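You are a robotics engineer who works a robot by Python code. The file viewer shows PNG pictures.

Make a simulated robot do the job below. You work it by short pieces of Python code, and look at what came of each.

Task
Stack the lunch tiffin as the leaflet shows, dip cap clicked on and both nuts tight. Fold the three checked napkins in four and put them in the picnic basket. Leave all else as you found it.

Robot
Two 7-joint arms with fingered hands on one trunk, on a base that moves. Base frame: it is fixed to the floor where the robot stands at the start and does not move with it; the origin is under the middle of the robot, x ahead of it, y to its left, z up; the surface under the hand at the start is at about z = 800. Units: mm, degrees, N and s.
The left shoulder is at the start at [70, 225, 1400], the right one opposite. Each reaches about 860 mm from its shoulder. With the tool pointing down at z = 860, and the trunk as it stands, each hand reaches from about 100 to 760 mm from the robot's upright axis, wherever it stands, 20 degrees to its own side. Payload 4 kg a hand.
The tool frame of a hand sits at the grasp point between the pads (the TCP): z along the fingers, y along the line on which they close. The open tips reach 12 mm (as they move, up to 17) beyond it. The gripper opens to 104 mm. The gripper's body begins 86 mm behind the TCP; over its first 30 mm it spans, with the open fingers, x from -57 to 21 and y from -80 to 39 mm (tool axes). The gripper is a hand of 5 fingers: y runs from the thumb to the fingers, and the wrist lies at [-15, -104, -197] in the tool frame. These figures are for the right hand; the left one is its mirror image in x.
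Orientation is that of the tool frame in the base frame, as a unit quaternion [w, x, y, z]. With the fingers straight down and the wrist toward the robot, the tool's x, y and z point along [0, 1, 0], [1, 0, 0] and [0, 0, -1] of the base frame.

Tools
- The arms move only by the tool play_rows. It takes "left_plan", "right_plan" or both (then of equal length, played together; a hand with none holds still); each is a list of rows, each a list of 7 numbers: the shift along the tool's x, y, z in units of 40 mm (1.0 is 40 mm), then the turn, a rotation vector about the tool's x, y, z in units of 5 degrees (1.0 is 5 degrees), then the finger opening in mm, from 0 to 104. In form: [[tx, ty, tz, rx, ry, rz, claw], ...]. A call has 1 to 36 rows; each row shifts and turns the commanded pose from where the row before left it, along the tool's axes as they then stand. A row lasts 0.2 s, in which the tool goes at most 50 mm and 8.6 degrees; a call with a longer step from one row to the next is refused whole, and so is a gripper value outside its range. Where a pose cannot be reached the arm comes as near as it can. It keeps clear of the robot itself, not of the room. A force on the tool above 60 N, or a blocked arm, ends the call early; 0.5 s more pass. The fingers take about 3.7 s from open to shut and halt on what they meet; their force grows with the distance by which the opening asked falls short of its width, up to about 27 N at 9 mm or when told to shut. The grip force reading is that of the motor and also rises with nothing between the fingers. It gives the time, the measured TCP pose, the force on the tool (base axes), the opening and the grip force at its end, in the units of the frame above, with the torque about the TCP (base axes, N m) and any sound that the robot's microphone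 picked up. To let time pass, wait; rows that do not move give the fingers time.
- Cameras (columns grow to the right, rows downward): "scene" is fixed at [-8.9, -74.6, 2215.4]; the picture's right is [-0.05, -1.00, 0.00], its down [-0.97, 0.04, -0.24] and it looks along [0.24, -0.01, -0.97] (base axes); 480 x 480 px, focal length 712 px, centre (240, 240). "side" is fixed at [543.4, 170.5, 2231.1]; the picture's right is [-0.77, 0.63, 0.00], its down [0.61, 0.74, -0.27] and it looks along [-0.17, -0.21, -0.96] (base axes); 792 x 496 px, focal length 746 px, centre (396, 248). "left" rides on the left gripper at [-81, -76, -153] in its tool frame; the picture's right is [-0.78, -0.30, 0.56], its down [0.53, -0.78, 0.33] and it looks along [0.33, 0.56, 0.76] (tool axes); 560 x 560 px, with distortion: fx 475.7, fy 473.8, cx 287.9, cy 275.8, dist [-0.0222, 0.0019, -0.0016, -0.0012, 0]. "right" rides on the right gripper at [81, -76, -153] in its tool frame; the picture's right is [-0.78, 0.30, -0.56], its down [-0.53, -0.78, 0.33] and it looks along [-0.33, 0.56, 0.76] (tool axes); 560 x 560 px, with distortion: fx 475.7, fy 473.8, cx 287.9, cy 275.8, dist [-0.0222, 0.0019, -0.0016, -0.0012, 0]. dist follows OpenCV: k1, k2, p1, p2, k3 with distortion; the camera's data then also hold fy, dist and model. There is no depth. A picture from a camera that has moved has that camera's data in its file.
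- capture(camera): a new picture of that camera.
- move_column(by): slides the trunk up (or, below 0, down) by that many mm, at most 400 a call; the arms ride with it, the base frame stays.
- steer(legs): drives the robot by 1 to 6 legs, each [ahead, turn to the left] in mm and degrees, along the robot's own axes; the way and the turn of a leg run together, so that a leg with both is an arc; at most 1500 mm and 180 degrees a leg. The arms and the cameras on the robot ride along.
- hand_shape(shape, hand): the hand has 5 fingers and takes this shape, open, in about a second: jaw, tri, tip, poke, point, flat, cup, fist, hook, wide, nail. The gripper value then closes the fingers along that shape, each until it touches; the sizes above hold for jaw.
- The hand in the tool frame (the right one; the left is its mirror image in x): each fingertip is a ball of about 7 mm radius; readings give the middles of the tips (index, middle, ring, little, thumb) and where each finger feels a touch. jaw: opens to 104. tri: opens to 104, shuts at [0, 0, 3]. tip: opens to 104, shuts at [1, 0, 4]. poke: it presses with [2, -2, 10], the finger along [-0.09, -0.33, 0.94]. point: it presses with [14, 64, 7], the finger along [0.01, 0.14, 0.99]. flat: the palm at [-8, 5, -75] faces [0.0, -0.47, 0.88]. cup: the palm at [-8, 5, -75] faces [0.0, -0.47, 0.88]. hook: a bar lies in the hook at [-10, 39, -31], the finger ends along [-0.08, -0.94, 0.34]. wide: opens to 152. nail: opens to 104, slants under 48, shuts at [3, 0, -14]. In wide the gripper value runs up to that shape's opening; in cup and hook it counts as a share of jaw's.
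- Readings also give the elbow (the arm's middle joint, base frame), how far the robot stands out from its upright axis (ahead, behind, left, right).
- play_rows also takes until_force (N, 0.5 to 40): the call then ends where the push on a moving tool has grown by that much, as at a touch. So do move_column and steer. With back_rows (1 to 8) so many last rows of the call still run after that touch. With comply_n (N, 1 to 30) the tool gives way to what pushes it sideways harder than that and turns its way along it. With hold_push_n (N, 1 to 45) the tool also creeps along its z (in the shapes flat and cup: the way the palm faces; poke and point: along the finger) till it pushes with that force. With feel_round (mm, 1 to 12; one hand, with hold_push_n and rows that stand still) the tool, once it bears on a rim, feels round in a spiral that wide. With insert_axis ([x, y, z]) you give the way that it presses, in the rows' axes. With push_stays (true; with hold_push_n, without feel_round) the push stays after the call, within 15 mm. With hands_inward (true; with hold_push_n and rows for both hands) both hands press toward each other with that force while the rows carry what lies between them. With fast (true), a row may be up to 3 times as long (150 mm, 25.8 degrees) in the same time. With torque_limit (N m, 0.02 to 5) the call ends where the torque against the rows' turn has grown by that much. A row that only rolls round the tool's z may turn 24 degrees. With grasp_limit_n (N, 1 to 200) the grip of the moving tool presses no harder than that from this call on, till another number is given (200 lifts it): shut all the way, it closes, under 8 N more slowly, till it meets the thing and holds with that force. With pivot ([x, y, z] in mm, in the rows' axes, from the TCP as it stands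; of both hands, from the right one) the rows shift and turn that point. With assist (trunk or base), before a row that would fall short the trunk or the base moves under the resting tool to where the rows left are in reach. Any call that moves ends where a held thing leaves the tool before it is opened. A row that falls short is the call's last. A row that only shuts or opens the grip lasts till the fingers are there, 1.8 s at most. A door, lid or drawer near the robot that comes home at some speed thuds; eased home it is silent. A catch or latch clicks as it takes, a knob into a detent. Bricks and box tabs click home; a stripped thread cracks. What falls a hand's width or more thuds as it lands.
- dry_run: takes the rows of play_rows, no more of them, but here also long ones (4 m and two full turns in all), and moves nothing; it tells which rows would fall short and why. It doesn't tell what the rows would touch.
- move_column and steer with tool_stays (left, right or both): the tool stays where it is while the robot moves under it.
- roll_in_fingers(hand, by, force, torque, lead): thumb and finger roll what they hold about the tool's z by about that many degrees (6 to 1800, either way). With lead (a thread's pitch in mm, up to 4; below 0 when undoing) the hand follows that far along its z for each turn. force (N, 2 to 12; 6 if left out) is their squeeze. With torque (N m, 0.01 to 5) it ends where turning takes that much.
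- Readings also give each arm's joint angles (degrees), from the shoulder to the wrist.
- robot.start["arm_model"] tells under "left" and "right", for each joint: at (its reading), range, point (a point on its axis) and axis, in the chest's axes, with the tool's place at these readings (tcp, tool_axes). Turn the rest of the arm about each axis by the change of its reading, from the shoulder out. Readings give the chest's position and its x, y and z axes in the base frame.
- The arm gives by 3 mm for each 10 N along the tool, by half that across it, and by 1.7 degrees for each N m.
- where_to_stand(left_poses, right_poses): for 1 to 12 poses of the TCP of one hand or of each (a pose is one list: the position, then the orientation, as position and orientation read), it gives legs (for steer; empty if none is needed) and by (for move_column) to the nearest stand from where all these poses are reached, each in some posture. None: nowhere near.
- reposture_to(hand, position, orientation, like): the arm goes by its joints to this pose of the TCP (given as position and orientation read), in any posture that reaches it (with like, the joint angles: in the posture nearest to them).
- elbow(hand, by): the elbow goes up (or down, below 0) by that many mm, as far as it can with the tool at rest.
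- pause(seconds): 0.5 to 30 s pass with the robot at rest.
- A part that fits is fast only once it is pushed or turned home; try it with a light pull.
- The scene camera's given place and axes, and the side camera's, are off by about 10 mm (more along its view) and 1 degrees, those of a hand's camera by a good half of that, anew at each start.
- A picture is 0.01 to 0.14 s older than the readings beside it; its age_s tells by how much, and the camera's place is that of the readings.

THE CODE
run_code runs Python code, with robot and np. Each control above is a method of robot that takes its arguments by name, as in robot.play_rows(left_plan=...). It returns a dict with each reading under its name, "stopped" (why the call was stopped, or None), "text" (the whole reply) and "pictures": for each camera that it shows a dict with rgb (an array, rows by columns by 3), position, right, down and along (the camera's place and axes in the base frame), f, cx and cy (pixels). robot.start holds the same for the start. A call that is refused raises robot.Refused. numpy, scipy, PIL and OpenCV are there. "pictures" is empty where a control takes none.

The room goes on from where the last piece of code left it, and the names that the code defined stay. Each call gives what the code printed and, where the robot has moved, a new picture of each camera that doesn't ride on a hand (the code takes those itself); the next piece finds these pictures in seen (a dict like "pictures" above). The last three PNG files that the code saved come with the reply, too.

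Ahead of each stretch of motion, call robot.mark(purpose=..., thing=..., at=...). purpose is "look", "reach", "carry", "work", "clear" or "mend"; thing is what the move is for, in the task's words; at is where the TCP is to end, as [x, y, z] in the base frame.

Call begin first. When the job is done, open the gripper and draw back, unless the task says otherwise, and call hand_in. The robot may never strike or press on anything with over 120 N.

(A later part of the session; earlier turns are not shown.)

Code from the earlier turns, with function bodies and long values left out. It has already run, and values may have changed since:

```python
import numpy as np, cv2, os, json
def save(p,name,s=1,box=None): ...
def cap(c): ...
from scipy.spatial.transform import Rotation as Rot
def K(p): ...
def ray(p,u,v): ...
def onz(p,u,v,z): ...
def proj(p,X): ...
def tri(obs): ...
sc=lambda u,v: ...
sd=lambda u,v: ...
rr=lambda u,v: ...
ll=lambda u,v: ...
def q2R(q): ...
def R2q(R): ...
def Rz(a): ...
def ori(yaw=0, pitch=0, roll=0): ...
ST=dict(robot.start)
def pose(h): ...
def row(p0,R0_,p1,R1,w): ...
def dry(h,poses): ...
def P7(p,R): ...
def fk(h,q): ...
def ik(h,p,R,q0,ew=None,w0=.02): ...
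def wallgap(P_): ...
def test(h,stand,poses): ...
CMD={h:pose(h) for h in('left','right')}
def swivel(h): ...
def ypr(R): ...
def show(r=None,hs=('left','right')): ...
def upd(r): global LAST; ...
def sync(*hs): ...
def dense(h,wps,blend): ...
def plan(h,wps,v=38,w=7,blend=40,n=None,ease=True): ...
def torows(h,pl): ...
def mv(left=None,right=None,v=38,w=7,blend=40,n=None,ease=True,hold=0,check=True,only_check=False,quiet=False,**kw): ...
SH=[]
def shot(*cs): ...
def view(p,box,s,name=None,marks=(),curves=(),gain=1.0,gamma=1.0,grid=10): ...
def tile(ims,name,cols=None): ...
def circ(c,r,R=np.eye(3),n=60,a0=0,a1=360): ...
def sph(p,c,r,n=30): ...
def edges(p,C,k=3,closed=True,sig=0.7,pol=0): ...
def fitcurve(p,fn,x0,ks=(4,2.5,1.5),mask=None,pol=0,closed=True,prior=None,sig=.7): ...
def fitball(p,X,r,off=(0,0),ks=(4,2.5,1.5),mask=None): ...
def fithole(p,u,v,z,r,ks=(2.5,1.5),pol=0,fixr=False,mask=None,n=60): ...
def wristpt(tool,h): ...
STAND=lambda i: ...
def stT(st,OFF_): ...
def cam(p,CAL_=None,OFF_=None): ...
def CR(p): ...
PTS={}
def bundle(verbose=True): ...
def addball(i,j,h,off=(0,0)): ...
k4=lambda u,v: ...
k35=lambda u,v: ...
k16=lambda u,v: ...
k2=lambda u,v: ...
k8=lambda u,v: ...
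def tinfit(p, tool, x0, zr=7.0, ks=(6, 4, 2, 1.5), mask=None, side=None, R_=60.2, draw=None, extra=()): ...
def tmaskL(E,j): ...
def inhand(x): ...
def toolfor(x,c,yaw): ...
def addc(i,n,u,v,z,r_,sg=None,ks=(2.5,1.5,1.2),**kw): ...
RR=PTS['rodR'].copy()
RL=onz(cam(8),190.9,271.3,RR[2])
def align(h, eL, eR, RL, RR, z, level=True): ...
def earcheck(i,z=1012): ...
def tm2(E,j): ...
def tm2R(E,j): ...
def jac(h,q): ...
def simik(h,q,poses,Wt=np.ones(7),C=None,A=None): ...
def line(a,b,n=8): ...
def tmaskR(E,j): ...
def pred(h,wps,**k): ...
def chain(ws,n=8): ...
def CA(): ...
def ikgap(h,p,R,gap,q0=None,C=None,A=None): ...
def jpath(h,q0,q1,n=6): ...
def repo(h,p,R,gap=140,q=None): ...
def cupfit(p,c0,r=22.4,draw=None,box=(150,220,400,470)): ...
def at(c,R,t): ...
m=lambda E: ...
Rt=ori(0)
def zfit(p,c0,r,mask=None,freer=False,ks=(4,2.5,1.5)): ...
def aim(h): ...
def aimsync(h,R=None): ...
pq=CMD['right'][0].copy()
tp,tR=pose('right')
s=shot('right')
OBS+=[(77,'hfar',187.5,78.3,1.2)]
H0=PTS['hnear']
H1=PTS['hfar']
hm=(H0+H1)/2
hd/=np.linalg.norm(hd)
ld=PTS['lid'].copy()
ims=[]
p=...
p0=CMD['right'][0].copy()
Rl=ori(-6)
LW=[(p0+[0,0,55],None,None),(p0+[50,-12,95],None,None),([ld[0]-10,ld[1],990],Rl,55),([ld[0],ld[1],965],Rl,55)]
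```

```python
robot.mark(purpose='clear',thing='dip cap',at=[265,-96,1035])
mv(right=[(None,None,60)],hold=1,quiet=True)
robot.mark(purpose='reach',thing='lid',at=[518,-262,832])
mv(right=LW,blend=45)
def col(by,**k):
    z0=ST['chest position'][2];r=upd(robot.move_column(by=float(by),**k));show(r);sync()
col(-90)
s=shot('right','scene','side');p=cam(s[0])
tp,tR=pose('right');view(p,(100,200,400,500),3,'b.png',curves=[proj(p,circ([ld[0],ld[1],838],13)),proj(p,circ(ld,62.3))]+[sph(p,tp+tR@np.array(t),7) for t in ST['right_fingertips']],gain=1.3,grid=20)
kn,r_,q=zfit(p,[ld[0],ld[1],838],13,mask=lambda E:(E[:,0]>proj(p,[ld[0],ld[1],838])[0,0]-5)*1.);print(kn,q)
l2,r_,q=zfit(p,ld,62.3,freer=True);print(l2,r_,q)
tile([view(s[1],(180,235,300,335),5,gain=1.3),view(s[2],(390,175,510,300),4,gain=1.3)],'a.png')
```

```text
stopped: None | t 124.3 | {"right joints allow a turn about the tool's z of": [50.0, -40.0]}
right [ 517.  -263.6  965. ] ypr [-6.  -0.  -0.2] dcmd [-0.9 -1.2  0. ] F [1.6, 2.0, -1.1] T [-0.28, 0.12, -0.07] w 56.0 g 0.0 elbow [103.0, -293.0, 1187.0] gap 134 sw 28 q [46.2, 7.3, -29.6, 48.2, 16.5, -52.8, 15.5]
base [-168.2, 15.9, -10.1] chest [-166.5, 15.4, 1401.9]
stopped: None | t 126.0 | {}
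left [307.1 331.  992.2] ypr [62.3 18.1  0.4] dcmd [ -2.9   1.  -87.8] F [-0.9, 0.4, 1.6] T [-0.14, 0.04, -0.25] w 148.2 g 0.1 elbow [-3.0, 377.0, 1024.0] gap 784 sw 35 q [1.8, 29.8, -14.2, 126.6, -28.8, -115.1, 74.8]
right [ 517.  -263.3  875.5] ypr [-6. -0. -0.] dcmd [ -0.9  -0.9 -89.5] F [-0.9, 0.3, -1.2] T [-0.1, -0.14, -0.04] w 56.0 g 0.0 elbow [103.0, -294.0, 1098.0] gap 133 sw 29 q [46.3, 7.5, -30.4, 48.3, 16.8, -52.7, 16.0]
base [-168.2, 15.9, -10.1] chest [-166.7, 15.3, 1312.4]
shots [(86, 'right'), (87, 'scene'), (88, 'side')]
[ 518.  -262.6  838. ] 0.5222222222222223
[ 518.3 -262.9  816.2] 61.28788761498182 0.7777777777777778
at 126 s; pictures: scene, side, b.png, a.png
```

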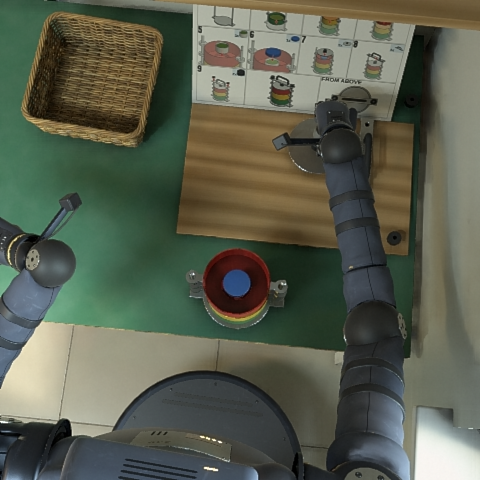

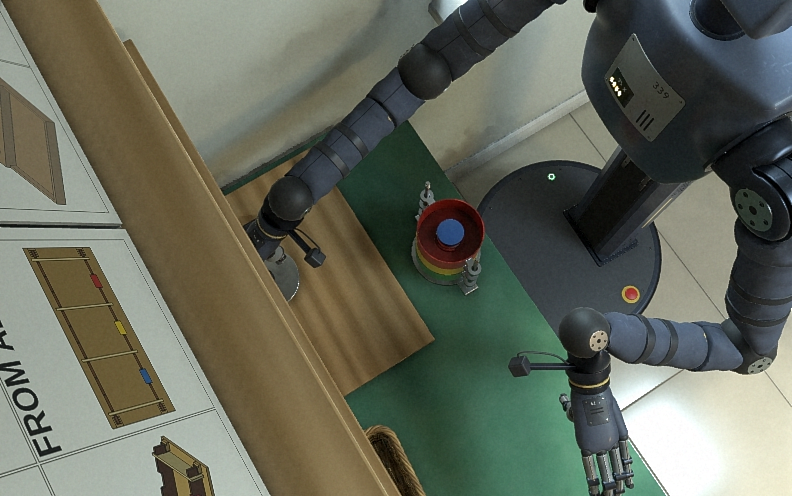

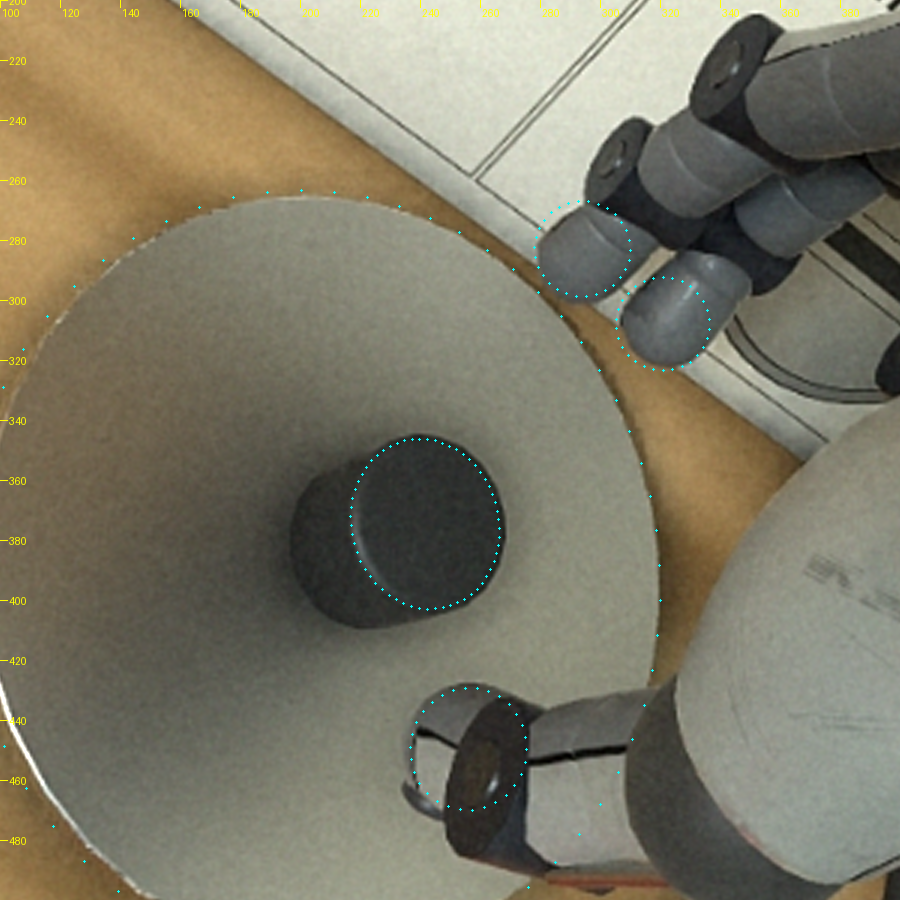

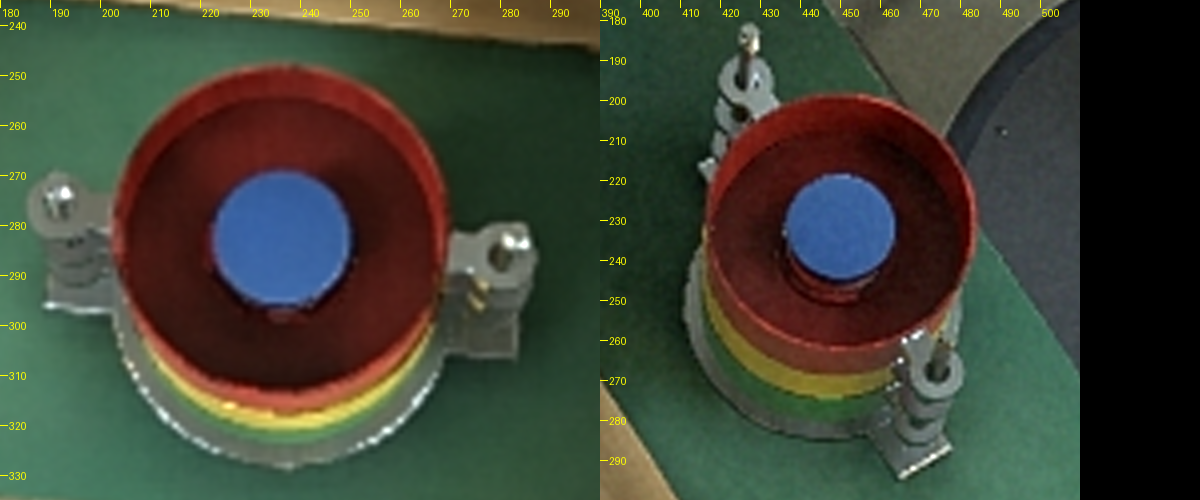

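```python
pl=np.array([518.2,-262.7,831.])
mv(right=[(pl,Rl,44)],v=18,hold=1)
mv(right=[(None,None,8)],hold=3,grasp_limit_n=20);print(ST['right_fingertips'])
robot.mark(purpose='carry',thing='lid',at=[213,-85,968])
mv(right=[(pl+[0,0,25],None,None)],v=14,quiet=True)
col(90)
def discfit(p,x0,r,ks=(5,3,2,1.5),mask=None,knob=None):
    p=cam(p);tp,tR=p['tool']
    def geo(x,z=0,rr=r,n=120): M=Rot.from_rotvec(np.radians([x[3],x[4],0])).as_matrix();return tp+(x[:3]+circ([0,0,z],rr,n=n)@M.T)@tR.T
    x,q=fitcurve(p,lambda x:proj(p,geo(x)),x0,ks,mask=mask,prior=[.05,.05,.3,.1,.1]);return x,q,geo
s=shot('right');x,q,geo=discfit(s,[0,0,14.8,0,0],61.2,mask=lambda E:(~((E[:,0]>330)&(E[:,1]>330)))*(~((E[:,0]>250)&(E[:,1]>430)))*1.);print(x,q);XL=x.copy()
view(s,(80,200,420,560),2.8,'a.png',curves=[proj(cam(s),geo(x)),proj(cam(s),geo(x,-22,13,30))],gain=1.3,grid=20)
```

```text
stopped: None | t 127.5 | {"right joints allow a turn about the tool's z of": [40.0, -20.0]}
right [ 518.3 -262.5  830.1] ypr [-5.9 -0.  -0. ] dcmd [ 0.1  0.2 -0.9] F [1.6, 2.4, -1.7] T [-0.37, 0.18, -0.17] w 43.7 g 0.1 elbow [111.0, -278.0, 1103.0] gap 150 sw 28 q [47.5, 4.5, -30.5, 36.1, 16.8, -43.0, 14.1]
base [-168.2, 15.9, -10.1] chest [-166.4, 15.3, 1312.4]
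stopped: None | t 129.1 | {'left_mean force': [-1.02, 0.63, 1.89], 'right_mean force': [1.55, 2.38, -1.47], 'right_touch': [[6.6, 12.2, 4.2], [-5.7, 11.9, 3.2], None, None, [0.5, -14.4, 2.7]], "right joints allow a turn about the tool's z of": [40.0, -20.0]}
right [ 518.5 -263.   830.2] ypr [-6.   0.2 -0. ] dcmd [ 0.3 -0.3 -0.8] F [1.5, 2.3, -1.6] T [-0.31, 0.18, -0.24] w 19.0 g 19.9 elbow [111.0, -279.0, 1102.0] gap 149 sw 28 q [47.5, 4.5, -30.5, 36.2, 16.7, -43.0, 14.2]
base [-168.2, 15.9, -10.1] chest [-166.4, 15.3, 1312.4]
[[8.8, 15.2, 3.7], [-8.7, 16.4, 4.0], [-23.8, -6.9, -62.5], [-36.5, -8.5, -68.0], [0.8, -18.3, 1.7]]
stopped: None | t 132.1 | {'right_touch': [[7.2, 11.9, 4.3], [-6.2, 12.3, 3.8], None, None, [0.9, -13.6, 1.6]]}
left [ 307.2  330.8 1080.1] ypr [62.3 18.1  0.3] dcmd [ 0.1 -0.2 87.9] F [-0.1, 1.1, 0.1] T [-0.03, 0.08, -0.28] w 148.2 g 0.1 elbow [-4.0, 377.0, 1114.0] gap 784 sw 35 q [1.6, 29.7, -14.3, 126.5, -28.8, -115.0, 74.9]
right [ 518.6 -262.   944.6] ypr [-6. -0. -0.] dcmd [ 0.4  0.7 88.6] F [-0.2, 0.1, -2.2] T [0.01, -0.09, -0.06] w 18.8 g 20.3 elbow [107.0, -287.0, 1190.0] gap 140 sw 29 q [46.8, 6.2, -30.7, 43.1, 16.8, -48.5, 15.4]
base [-168.2, 15.9, -10.1] chest [-165.9, 15.4, 1402.6]
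shots [(89, 'right')]
[ 0.4 -0.4 13.9  1.   0.4] 0.4583333333333333
at 132 s; pictures: scene, side, a.png
```

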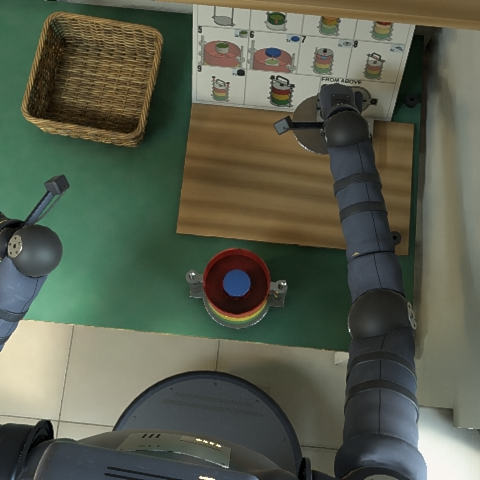

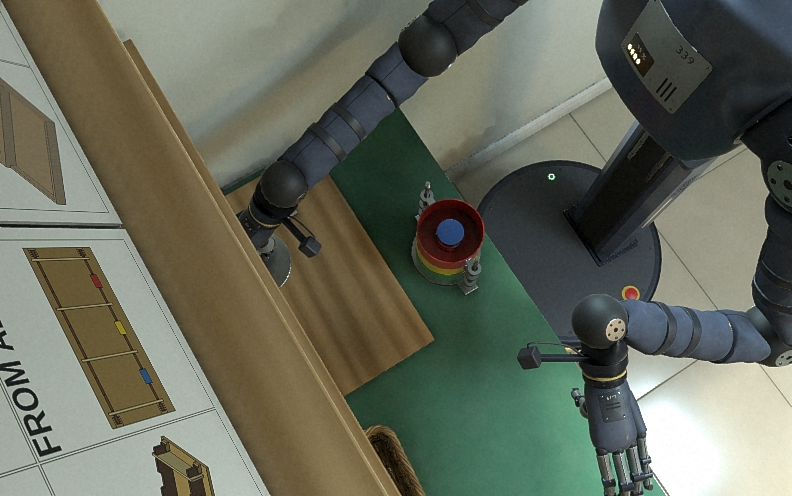

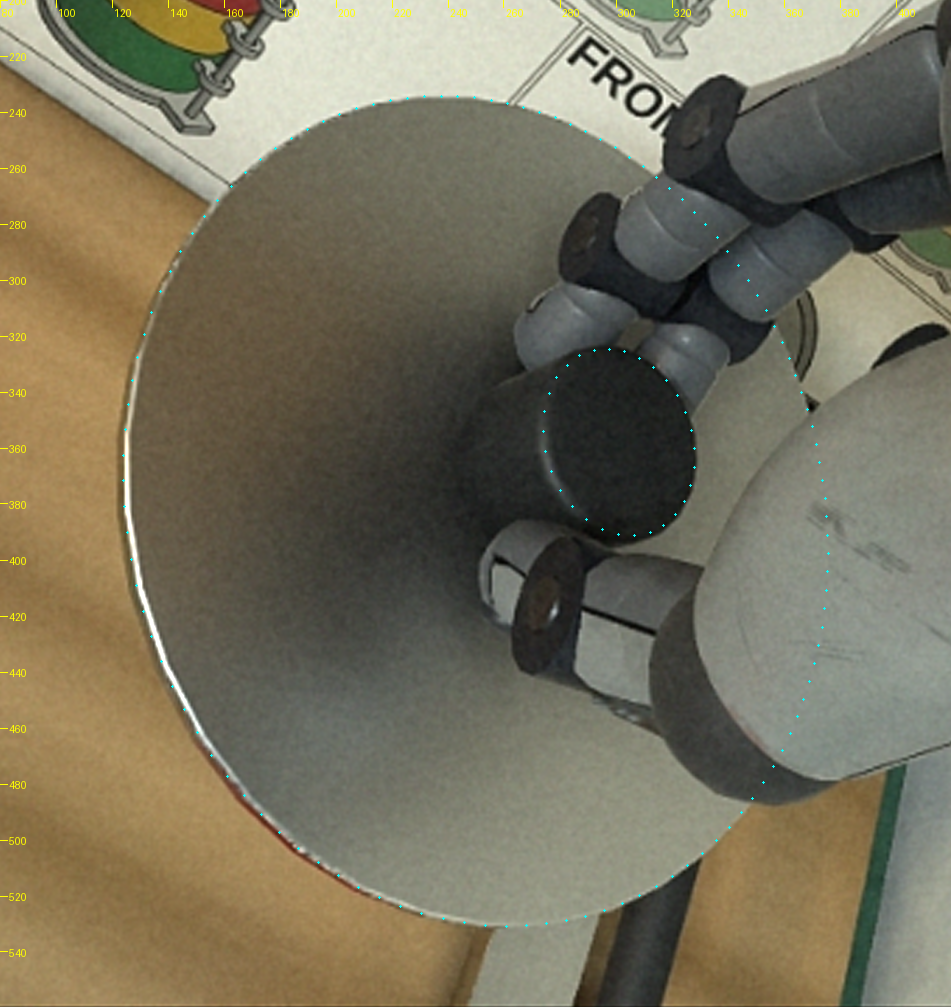

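```python
lin=np.array([0.4,-0.4,13.9]);Rt=ori(-6,0.5);tc=np.array([213.3,-84.8,950.5])
p1=at([tc[0],tc[1],968],Rt,lin)
W_=[([420,-170,1005],None,None),(p1+[100,-14,30],Rt,None),(p1+[0,0,22],Rt,None),(p1,Rt,None)]
pred('right',W_);mv(right=W_,blend=45,hold=1)
s=shot('right','scene','side');p=cam(s[0]);tp,tR=pose('right')
lm=lambda E:(~((E[:,0]>330)&(E[:,1]>330)))*(~((E[:,0]>250)&(E[:,1]>430)))*1.
x,q,geo=discfit(s[0],XL,61.2,ks=(3,2,1.5),mask=lm);print(x,q,tp+tR@x[:3])
t2,r_,q=zfit(p,tc,60.2,mask=lambda E:(E[:,0]<150)*1.,ks=(3,2,1.5));print(t2,q)
view(p,(40,180,400,560),2.7,'a.png',curves=[proj(p,geo(x)),proj(p,circ(t2,60.2,n=120))],gain=1.2,grid=20)
for i in(87,88):
    u,v=proj(cam(i),tc)[0];print(fithole(cam(i),u,v,950.5,59,ks=(2,1.5))[2:])
```

```text
pred gaps [134, 128, 125, 125, 127, 129, 132, 133, 129, 121, 114, 112] end q [  4.1  13.8 -47.9 120.1 -14.3 -85.9  44.8] elbow [-111.4 -287.8 1080.5]
stopped: None | t 135.2 | {'right_touch': [[7.5, 11.5, 3.6], [-5.8, 12.2, 5.0], None, None, [0.3, -14.1, 2.8]], "right joints allow a turn about the tool's z of": [60.0, -260.0]}
right [213.6 -84.4 983.4] ypr [-6.2  0.2 -0. ] dcmd [0.1 0.8 1.5] F [1.0, 0.1, -1.4] T [-0.11, 0.27, -0.16] w 18.8 g 20.1 elbow [-90.0, -309.0, 1087.0] gap 93 sw 23 q [9.0, 17.0, -52.7, 120.1, -11.3, -88.0, 50.5]
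base [-168.2, 15.9, -10.1] chest [-166.7, 15.4, 1401.7]
shots [(90, 'right'), (91, 'scene'), (92, 'side')]
[ 0.6 -0.6 14.8 -0.  -0.7] 0.4083333333333333 [213.1 -83.7 968.6]
[215.  -83.7 950.5] 0.2222222222222222
(array([216. , -84.6,  59.1]), np.float64(0.65))
(array([215.9, -84.2,  58.4]), np.float64(0.8333333333333334))
at 135 s; pictures: scene, side, a.png
```

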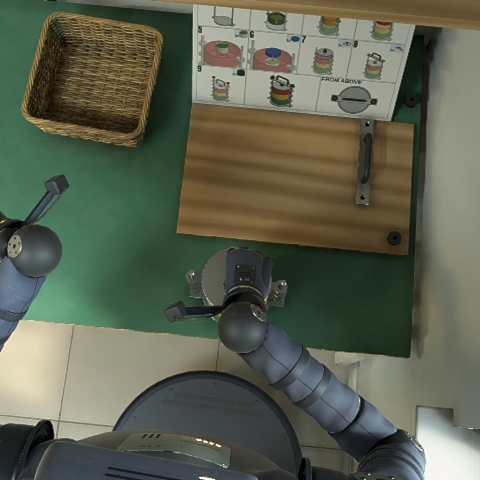

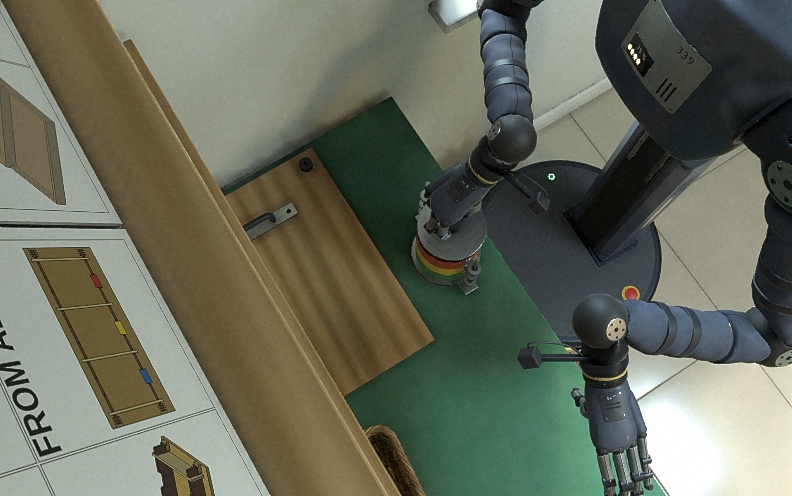

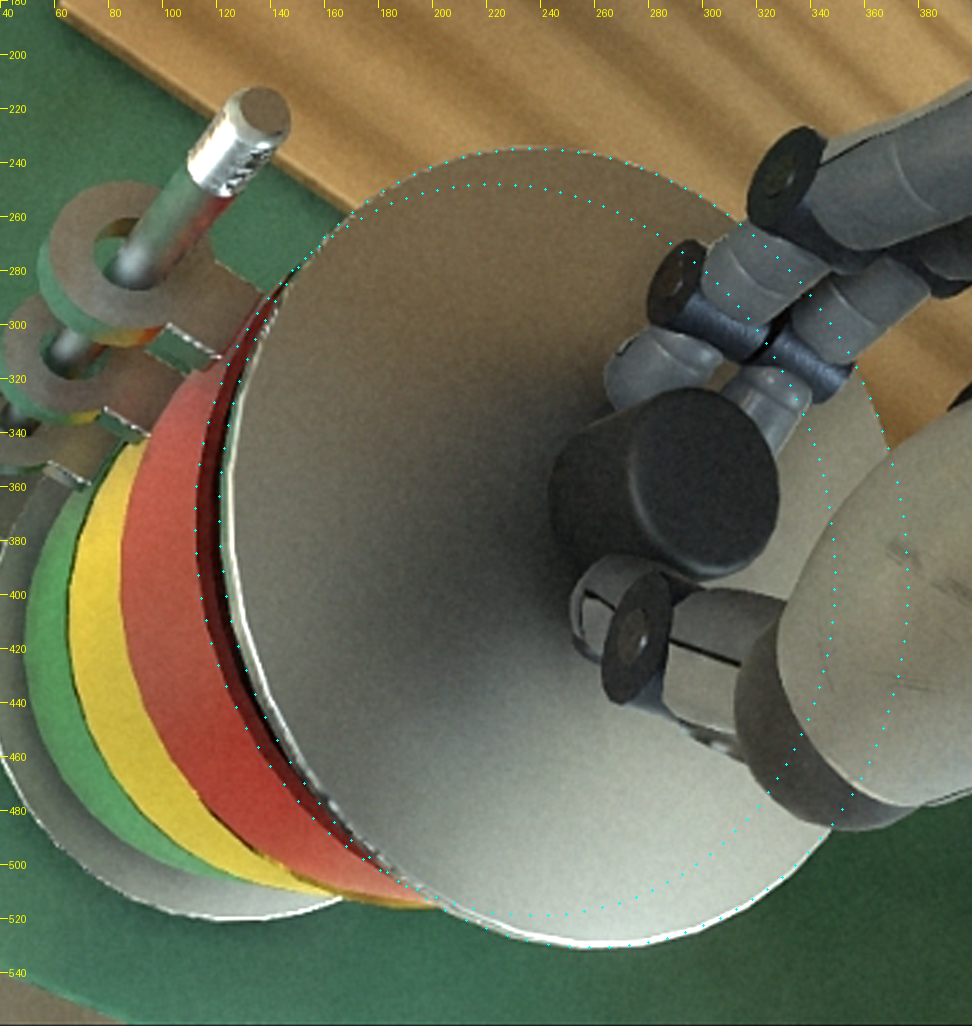

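```python
p0=CMD['right'][0]+[2.3,-0.4,0]
r=mv(right=[(p0-[0,0,5],None,None),(p0-[0,0,21],None,None)],v=2.5,ease=False,until_force=5,blend=2)
s=shot('right','scene','side');p=cam(s[0]);tp,tR=pose('right')
x,q,geo=discfit(s[0],XL,61.2,ks=(3,2,1.5),mask=lm);print(x,q,tp+tR@x[:3])
view(p,(40,180,400,560),2.7,'a.png',curves=[proj(p,geo(x))],marks=proj(p,[RL]),gain=1.2,grid=20)
tile([view(SH[i],(180,255,300,335),5,gain=1.3,marks=proj(cam(8),[RL,RR])) for i in(8,87)],'b.png')
```

```text
stopped: stopped in row 9 (right hand): the force on the tool changed by as much as was asked; the commanded pose now lies on the row's line, as far along as the tool got | t 137.7 | {'right_touch': [[7.9, 11.9, 4.0], [-7.0, 11.8, 4.3], None, None, [0.6, -14.3, 3.3]], "right joints allow a turn about the tool's z of": [60.0, -260.0], 'stopped in row 9 (right hand)': "the force on the tool changed by as much as was asked; the commanded pose now lies on the row's line, as far along as the tool got"}
right [216.8 -85.  966.1] ypr [-6.2  0.2 -0. ] dcmd [0. 0. 0.] F [1.3, 1.0, 1.0] T [-0.22, 0.18, -0.16] w 19.2 g 20.1 elbow [-94.0, -310.0, 1087.0] gap 92 sw 23 q [8.3, 17.2, -52.7, 117.3, -11.8, -84.7, 51.2]
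base [-168.2, 15.9, -10.1] chest [-166.7, 15.4, 1401.7]
shots [(93, 'right'), (94, 'scene'), (95, 'side')]
[ 0.1 -0.7 13.5  0.6 -0.4] 0.425 [216.1 -84.8 952.6]
at 138 s; pictures: scene, side, a.png, b.png
```

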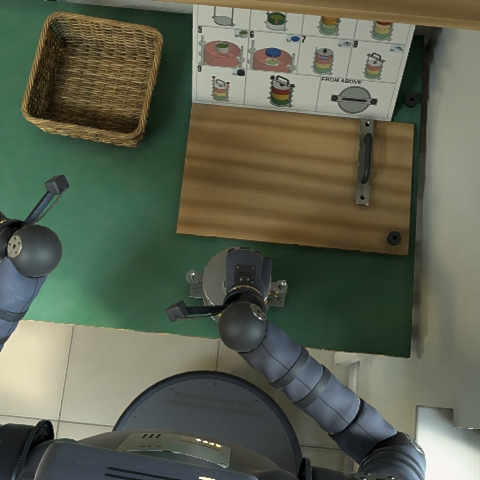

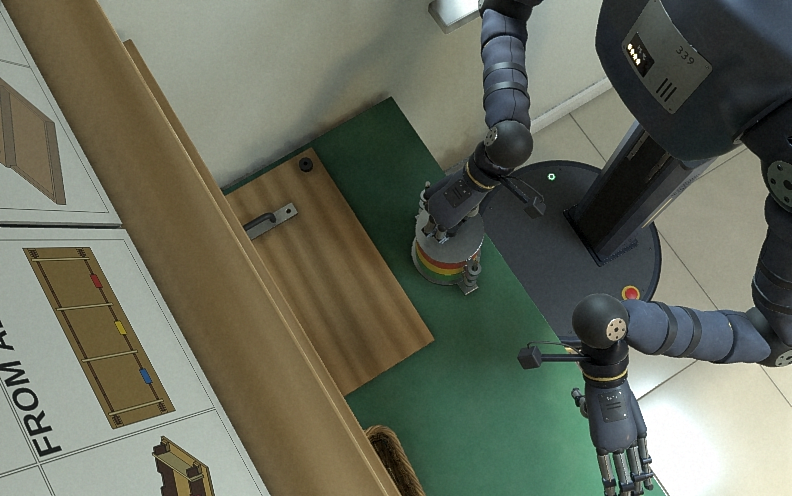

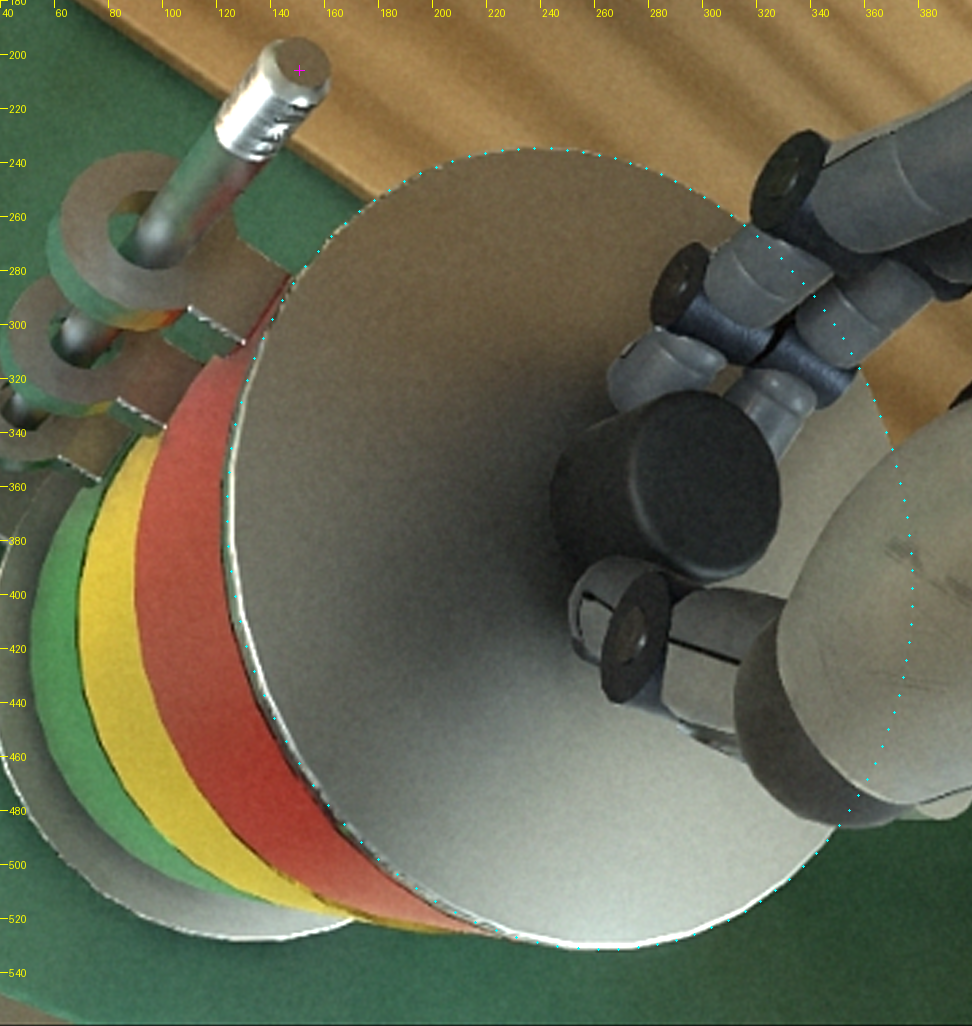

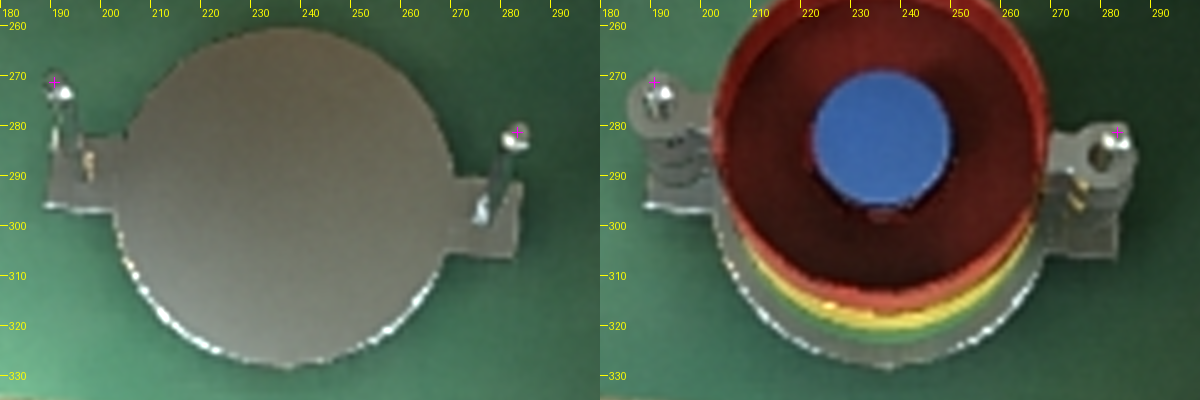

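```python
aimsync('right',Rt);p0=CMD['right'][0].copy();print(p0)
mv(right=[(p0+[-2.8,-0.4,0],None,None)],v=1.2,ease=False,hold=1)
s=shot('right','scene','side');p=cam(s[0]);tp,tR=pose('right')
x,q,geo=discfit(s[0],XL,61.2,ks=(3,2,1.5),mask=lm);print(x,q,tp+tR@x[:3])
view(p,(30,180,300,560),2.7,'a.png',gain=1.2,grid=20)
hm=(PTS['hnear']+PTS['hfar'])/2;print(hm)
# handle grasp: candidates
C0,A0=CA()
for dx,dz in[(0,-220),(0,-250),(50,-120),(100,0),(100,-30)]:
    C=C0+A0@[dx,0,0]+[0,0,dz]
    for yw,pt in[(-97.5,0),(-97.5,12),(-97.5,-12)]:
        Rh=ori(yw,pt);best=None
        for g in(140,200,260):
            q,e=ikgap('right',np.array([hm[0],hm[1],854]),Rh,g,[50,0,-60,30,0,-40,100],C=C,A=A0)
            if best is None or e<best[1]-.3: best=(q,e,C+A0@fk('right',q)[2][3])
        print(dx,dz,yw,pt,best[0].round(0),round(best[1],1),best[2].round(0))
```

```text
[216.3 -85.1 966.2]
stopped: None | t 138.5 | {'right_touch': [[6.6, 12.0, 3.6], [-7.3, 11.8, 4.0], None, None, [1.2, -13.3, 2.6]], "right joints allow a turn about the tool's z of": [60.0, -260.0]}
right [213.9 -85.6 966.2] ypr [-6.2  0.2 -0. ] dcmd [ 0.4 -0.1 -0. ] F [0.9, 1.7, -0.2] T [-0.16, 0.1, -0.22] w 19.0 g 20.0 elbow [-97.0, -311.0, 1087.0] gap 90 sw 22 q [7.9, 17.5, -52.8, 117.8, -12.1, -84.8, 51.3]
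base [-168.2, 15.9, -10.1] chest [-166.4, 15.4, 1401.7]
shots [(96, 'right'), (97, 'scene'), (98, 'side')]
[ 0.3 -1.2 12.   1.5 -0.2] 0.475 [212.8 -85.2 954.2]
[ 481.5 -358.3  815.9]
0 -220 -97.5 0 [ 78.   7. -90.  27.  51. -92. 112.] 0.2 [ 178. -292. 1113.]
0 -220 -97.5 12 [ 76.  -4. -90.  13.  39. -92. 110.] 0.6 [ 183. -232. 1100.]
0 -220 -97.5 -12 [ 67.   6. -34.  32.   9. -97.  97.] 0.0 [ 164. -295. 1067.]
0 -250 -97.5 0 [  73.    7.  -61.   32.   24. -100.  106.] 0.0 [ 173. -296. 1066.]
0 -250 -97.5 12 [ 68.  -5. -29.  24. -23. -99.  99.] 0.0 [ 176. -236. 1046.]
0 -250 -97.5 -12 [  67.    6.  -29.   36.    4. -101.   95.] 0.0 [ 165. -295. 1041.]
50 -120 -97.5 0 [ 53.   6. -41.  41.  -0. -97. 107.] 0.0 [ 176. -296. 1094.]
50 -120 -97.5 12 [ 51.  -5. -20.  31. -35. -94. 105.] 0.0 [ 183. -237. 1091.]
50 -120 -97.5 -12 [ 49.   5. -21.  46.  -6. -95.  97.] 0.0 [ 164. -295. 1078.]
100 0 -97.5 0 [ 48.   7. -59.  32.  13. -83. 120.] 0.0 [ 205. -300. 1187.]
100 0 -97.5 12 [ 54.  -5. -91.  10.  33. -77. 127.] 3.1 [ 230. -232. 1208.]
100 0 -97.5 -12 [ 39.   5. -24.  40.  -5. -82. 104.] 0.0 [ 177. -297. 1159.]
100 -30 -97.5 0 [ 42.   6. -38.  43.  -6. -90. 112.] 0.0 [ 185. -298. 1136.]
100 -30 -97.5 12 [ 42.  -5. -20.  30. -37. -88. 112.] 0.0 [ 198. -239. 1140.]
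100 -30 -97.5 -12 [ 37.   5. -19.  49.  -9. -88. 100.] 0.0 [ 168. -295. 1121.]
at 139 s; pictures: scene, side, a.png
```

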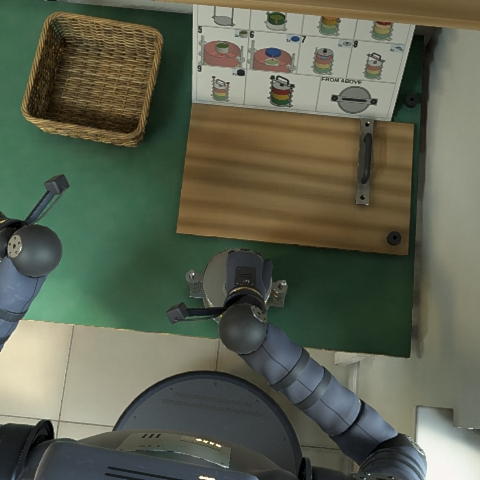

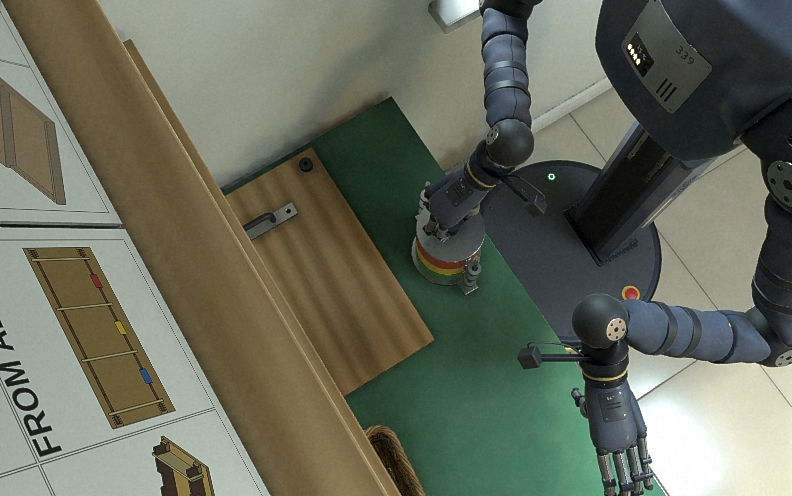

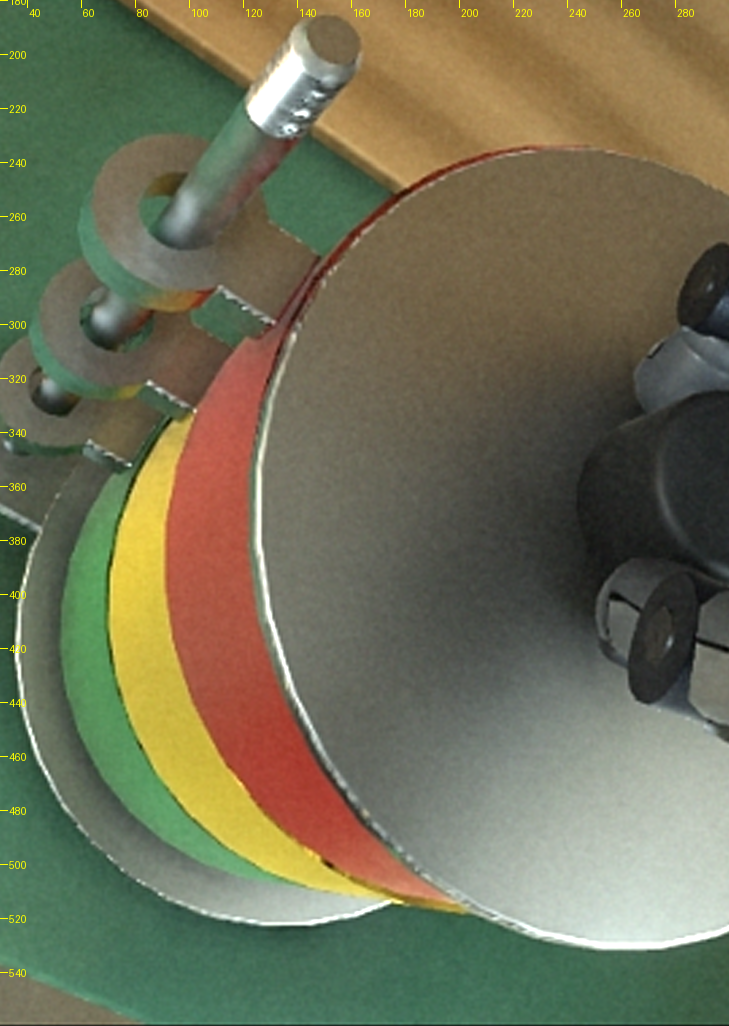

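```python
robot.mark(purpose='mend',thing='red tin and lid (centre them)',at=[211,-86,966])
p0=CMD['right'][0].copy()
mv(right=[(p0+[-2.2,-0.2,0],None,None)],v=1.2,ease=False,hold=1)
s=shot('right','scene','side');p=cam(s[0]);tp,tR=pose('right')
x,q,geo=discfit(s[0],XL,61.2,ks=(3,2,1.5),mask=lm);print(x,q,tp+tR@x[:3])
tile([view(SH[i],(30,180,300,560),2.5,gain=1.2,grid=20) for i in(96,s[0]['id'])],'a.png')
for i in(93,96,s[0]['id']):
    print(zfit(cam(i),[226.5,-5.5,944],12,mask=lambda E:(E[:,0]<110)*(E[:,1]<275)*1.,ks=(6,3,1.5)))
```

```text
stopped: None | t 139.2 | {'right_touch': [[7.3, 12.5, 4.4], [-7.0, 12.0, 3.7], None, None, [1.5, -13.9, 3.2]], "right joints allow a turn about the tool's z of": [60.0, -260.0]}
right [211.9 -85.3 966.2] ypr [-6.2  0.2 -0. ] dcmd [ 0.6  0.4 -0. ] F [1.2, 0.6, 0.0] T [0.06, 0.16, -0.13] w 18.8 g 20.0 elbow [-98.0, -311.0, 1087.0] gap 90 sw 22 q [7.6, 17.6, -52.9, 118.1, -12.3, -84.9, 51.3]
base [-168.2, 15.9, -10.1] chest [-166.4, 15.4, 1401.7]
shots [(99, 'right'), (100, 'scene'), (101, 'side')]
[ 0.3 -1.2 11.9  1.5 -0.2] 0.44166666666666665 [210.8 -84.9 954.3]
(array([227.4,  -4.9, 944. ]), np.float64(12.00190176949181), np.float64(0.36666666666666664))
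(array([227.6,  -5. , 944. ]), np.float64(12.000971403605277), np.float64(0.4222222222222222))
(array([225.5,  -4.9, 944. ]), np.float64(11.999365204078716), np.float64(0.4111111111111111))
at 139 s; pictures: scene, side, a.png
```

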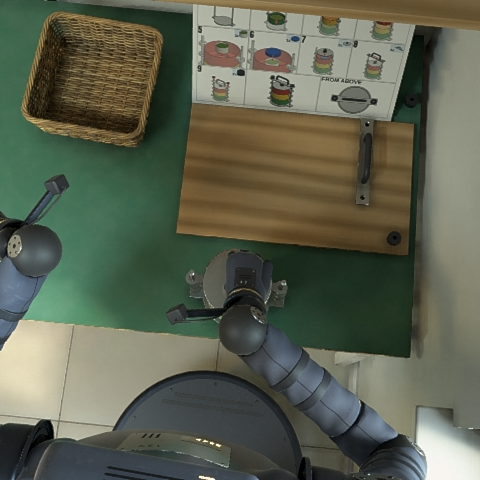

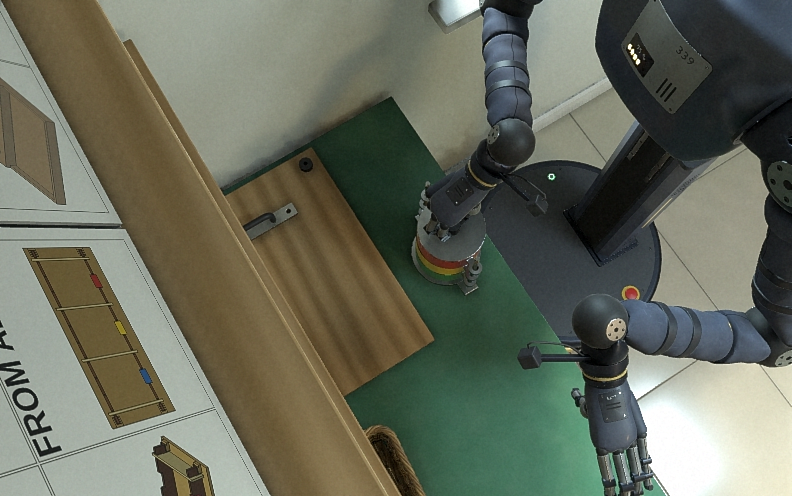

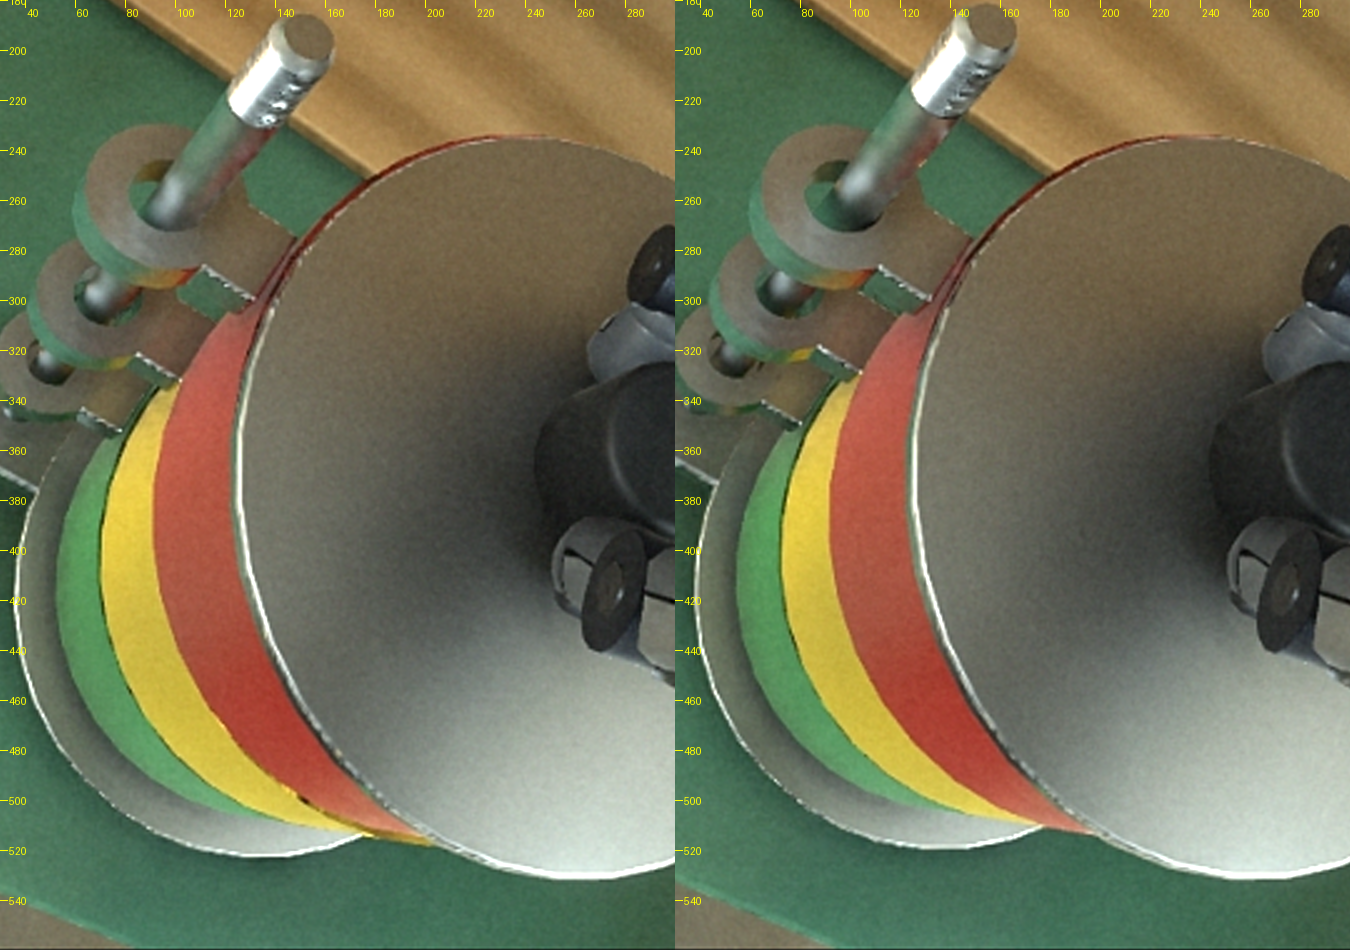

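```python
p0=CMD['right'][0].copy()
mv(right=[(p0+[2.2,0.1,0],None,None)],v=1.5,ease=False,quiet=True)
robot.mark(purpose='clear',thing='lid',at=[260,-95,1040])
mv(right=[(None,None,44)],hold=1)
s=shot('right');tp,tR=pose('right');x,q,geo=discfit(s,XL,61.2,ks=(3,2,1.5),mask=lm);print(x,q,tp+tR@x[:3]);view(s,(30,180,400,560),2.5,'a.png',gain=1.2,grid=20)
C0,A0=CA();fw=A0[:,0].copy();fw[2]=0
Rh=ori(-97.5);ph=np.array([hm[0],hm[1],853.])
p0=CMD['right'][0].copy()
HW=[(p0+[0,0,45],None,None),(p0+[50,-10,75],ori(-15),None),(ph-120*fw+[0,30,120],ori(-80),None),(ph-120*fw+[0,0,55],Rh,None)]
pred('right',HW);mv(right=HW,only_check=True)
```

```text
stopped: None | t 141.9 | {'left_mean force': [0.22, 0.45, 0.08], 'right_mean force': [0.15, 0.62, -0.43], "right joints allow a turn about the tool's z of": [60.0, -260.0]}
right [213.4 -85.3 966.1] ypr [-6.2  0.2 -0. ] dcmd [-0.1  0.3 -0.1] F [0.2, 0.7, -0.7] T [-0.04, 0.1, -0.14] w 43.5 g 0.0 elbow [-97.0, -310.0, 1087.0] gap 91 sw 22 q [7.8, 17.4, -52.8, 117.8, -12.1, -84.8, 51.2]
base [-168.2, 15.9, -10.1] chest [-166.5, 15.4, 1401.7]
shots [(102, 'right')]
[ 0.  -0.9 14.   1.1  0.4] 0.3416666666666667 [212.5 -85.2 952.1]
pred gaps [93, 104, 124, 130, 132, 133, 135, 138, 141, 145, 148, 152, 157, 163, 168, 170] end q [ 32.3   0.7 -17.2  57.5 -26.6 -95.7 100.2] elbow [  53.2 -250.1 1133.2]
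16 rows every row is in reach
right fingertips at the last pose, as now bent (base frame): [[367.0, -368.0, 903.0], [349.0, -366.0, 903.0], [339.0, -328.0, 962.0], [328.0, -325.0, 969.0], [365.0, -308.0, 904.0]]
at 142 s; pictures: scene, side, a.png
```

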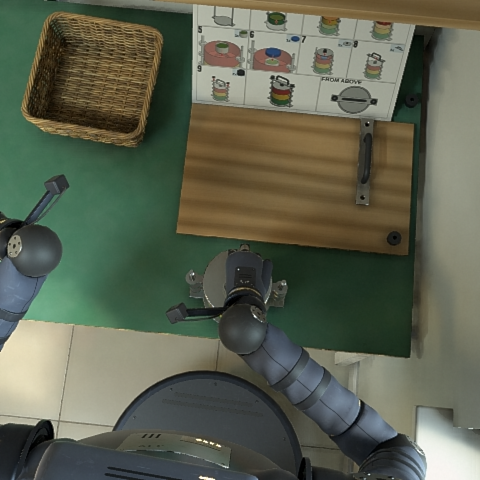

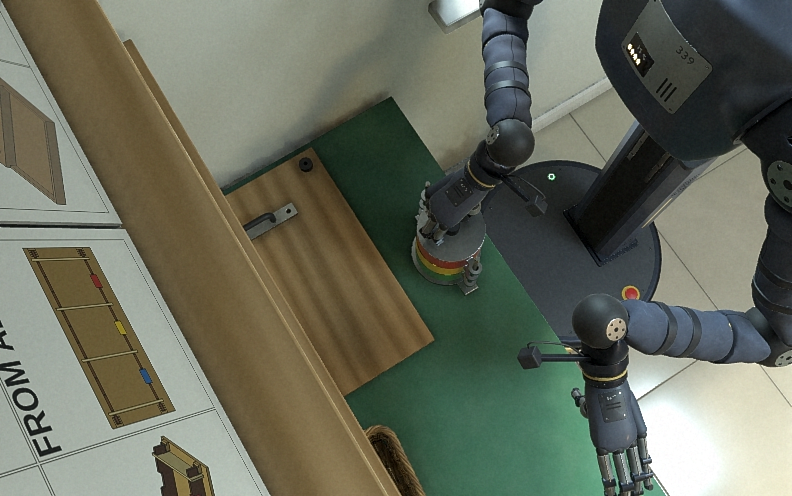

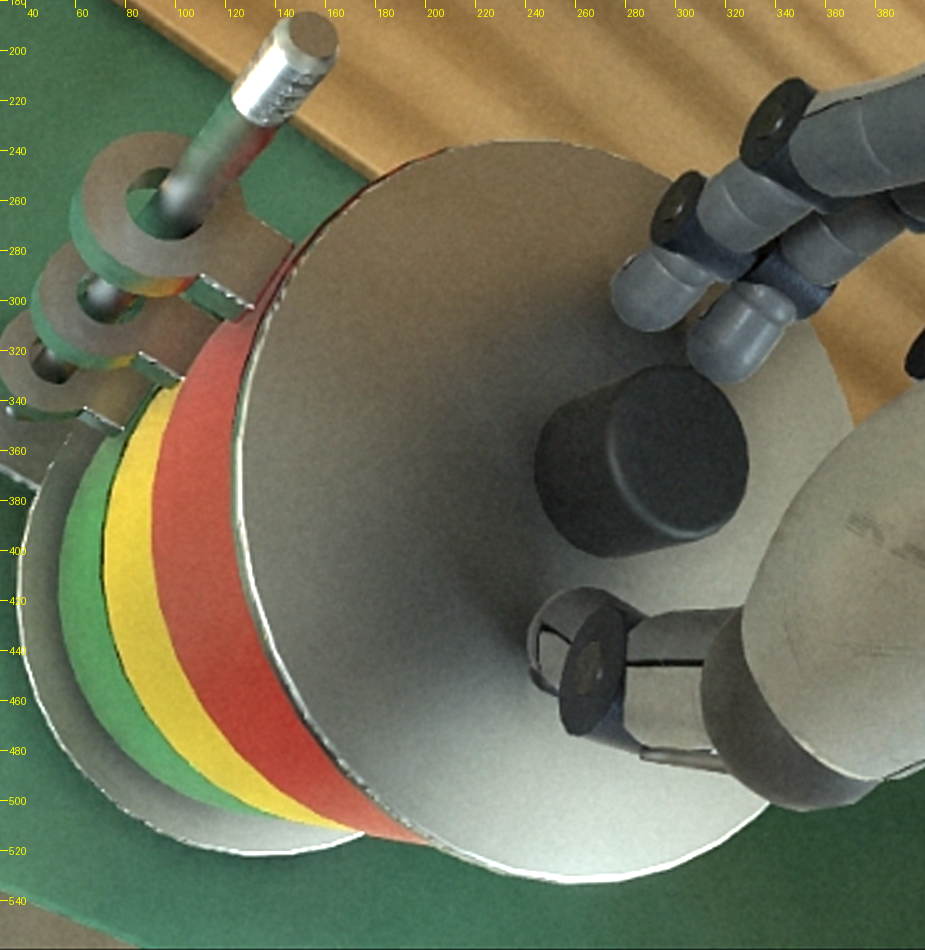

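```python
robot.mark(purpose='reach',thing='handle',at=ph.round().tolist())
mv(right=HW,blend=45)
CUR=1
_shot=shot
def shot(*cs):
    o=_shot(*cs)
    for p in(o if isinstance(o,list) else[o]): p['stand']=CUR
    return o
def drive(legs,**k):
    global CUR
    r=upd(robot.steer(legs=legs,**k));show(r);sync();CUR+=1
drive([[120,0]])
s=shot('right','scene','side');p=cam(s[0]);tp,tR=pose('right')
view(p,(0,0,560,560),1.8,'a.png',curves=[proj(p,circ(PTS[n],5)) for n in('hnear','hfar')]+[proj(p,[hm+hd*t+[0,0,35] for t in np.linspace(-40,40,17)])]+[sph(p,tp+tR@np.array(t),7) for t in ST['right_fingertips']],gain=1.3,grid=50)
```

```text
stopped: None | t 145.6 | {"right joints allow a turn about the tool's z of": [40.0, -190.0]}
right [ 362.3 -337.6  906.9] ypr [-97.6   0.    0.1] dcmd [-1.  -0.2 -1.1] F [0.9, -0.2, -0.9] T [-0.02, 0.23, -0.1] w 43.5 g 0.0 elbow [52.0, -250.0, 1133.0] gap 170 sw 11 q [32.1, 0.6, -16.9, 57.6, -27.0, -95.6, 100.1]
base [-168.2, 15.9, -10.1] chest [-166.3, 15.4, 1401.9]
stopped: None | t 147.4 | {}
left [ 424.5  309.4 1081.3] ypr [62.2 18.1  0.4] dcmd [117.3 -21.4   1.2] F [0.8, 0.9, 0.2] T [-0.16, 0.08, -0.13] w 148.2 g 0.0 elbow [115.0, 356.0, 1114.0] gap 778 sw 35 q [1.8, 29.7, -14.3, 126.6, -28.8, -115.1, 74.8]
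right [ 478.7 -359.   907.4] ypr [-97.6  -0.   -0. ] dcmd [115.4 -21.6  -0.6] F [3.2, 1.9, -1.9] T [-0.47, 0.42, -0.37] w 43.5 g 0.0 elbow [169.0, -271.0, 1132.0] gap 164 sw 11 q [32.1, 0.6, -16.9, 57.7, -26.9, -95.6, 100.0]
base [-47.9, -3.4, -10.1] chest [-49.8, -5.3, 1401.9]
shots [(103, 'right'), (104, 'scene'), (105, 'side')]
at 147 s; pictures: scene, side, a.png
```

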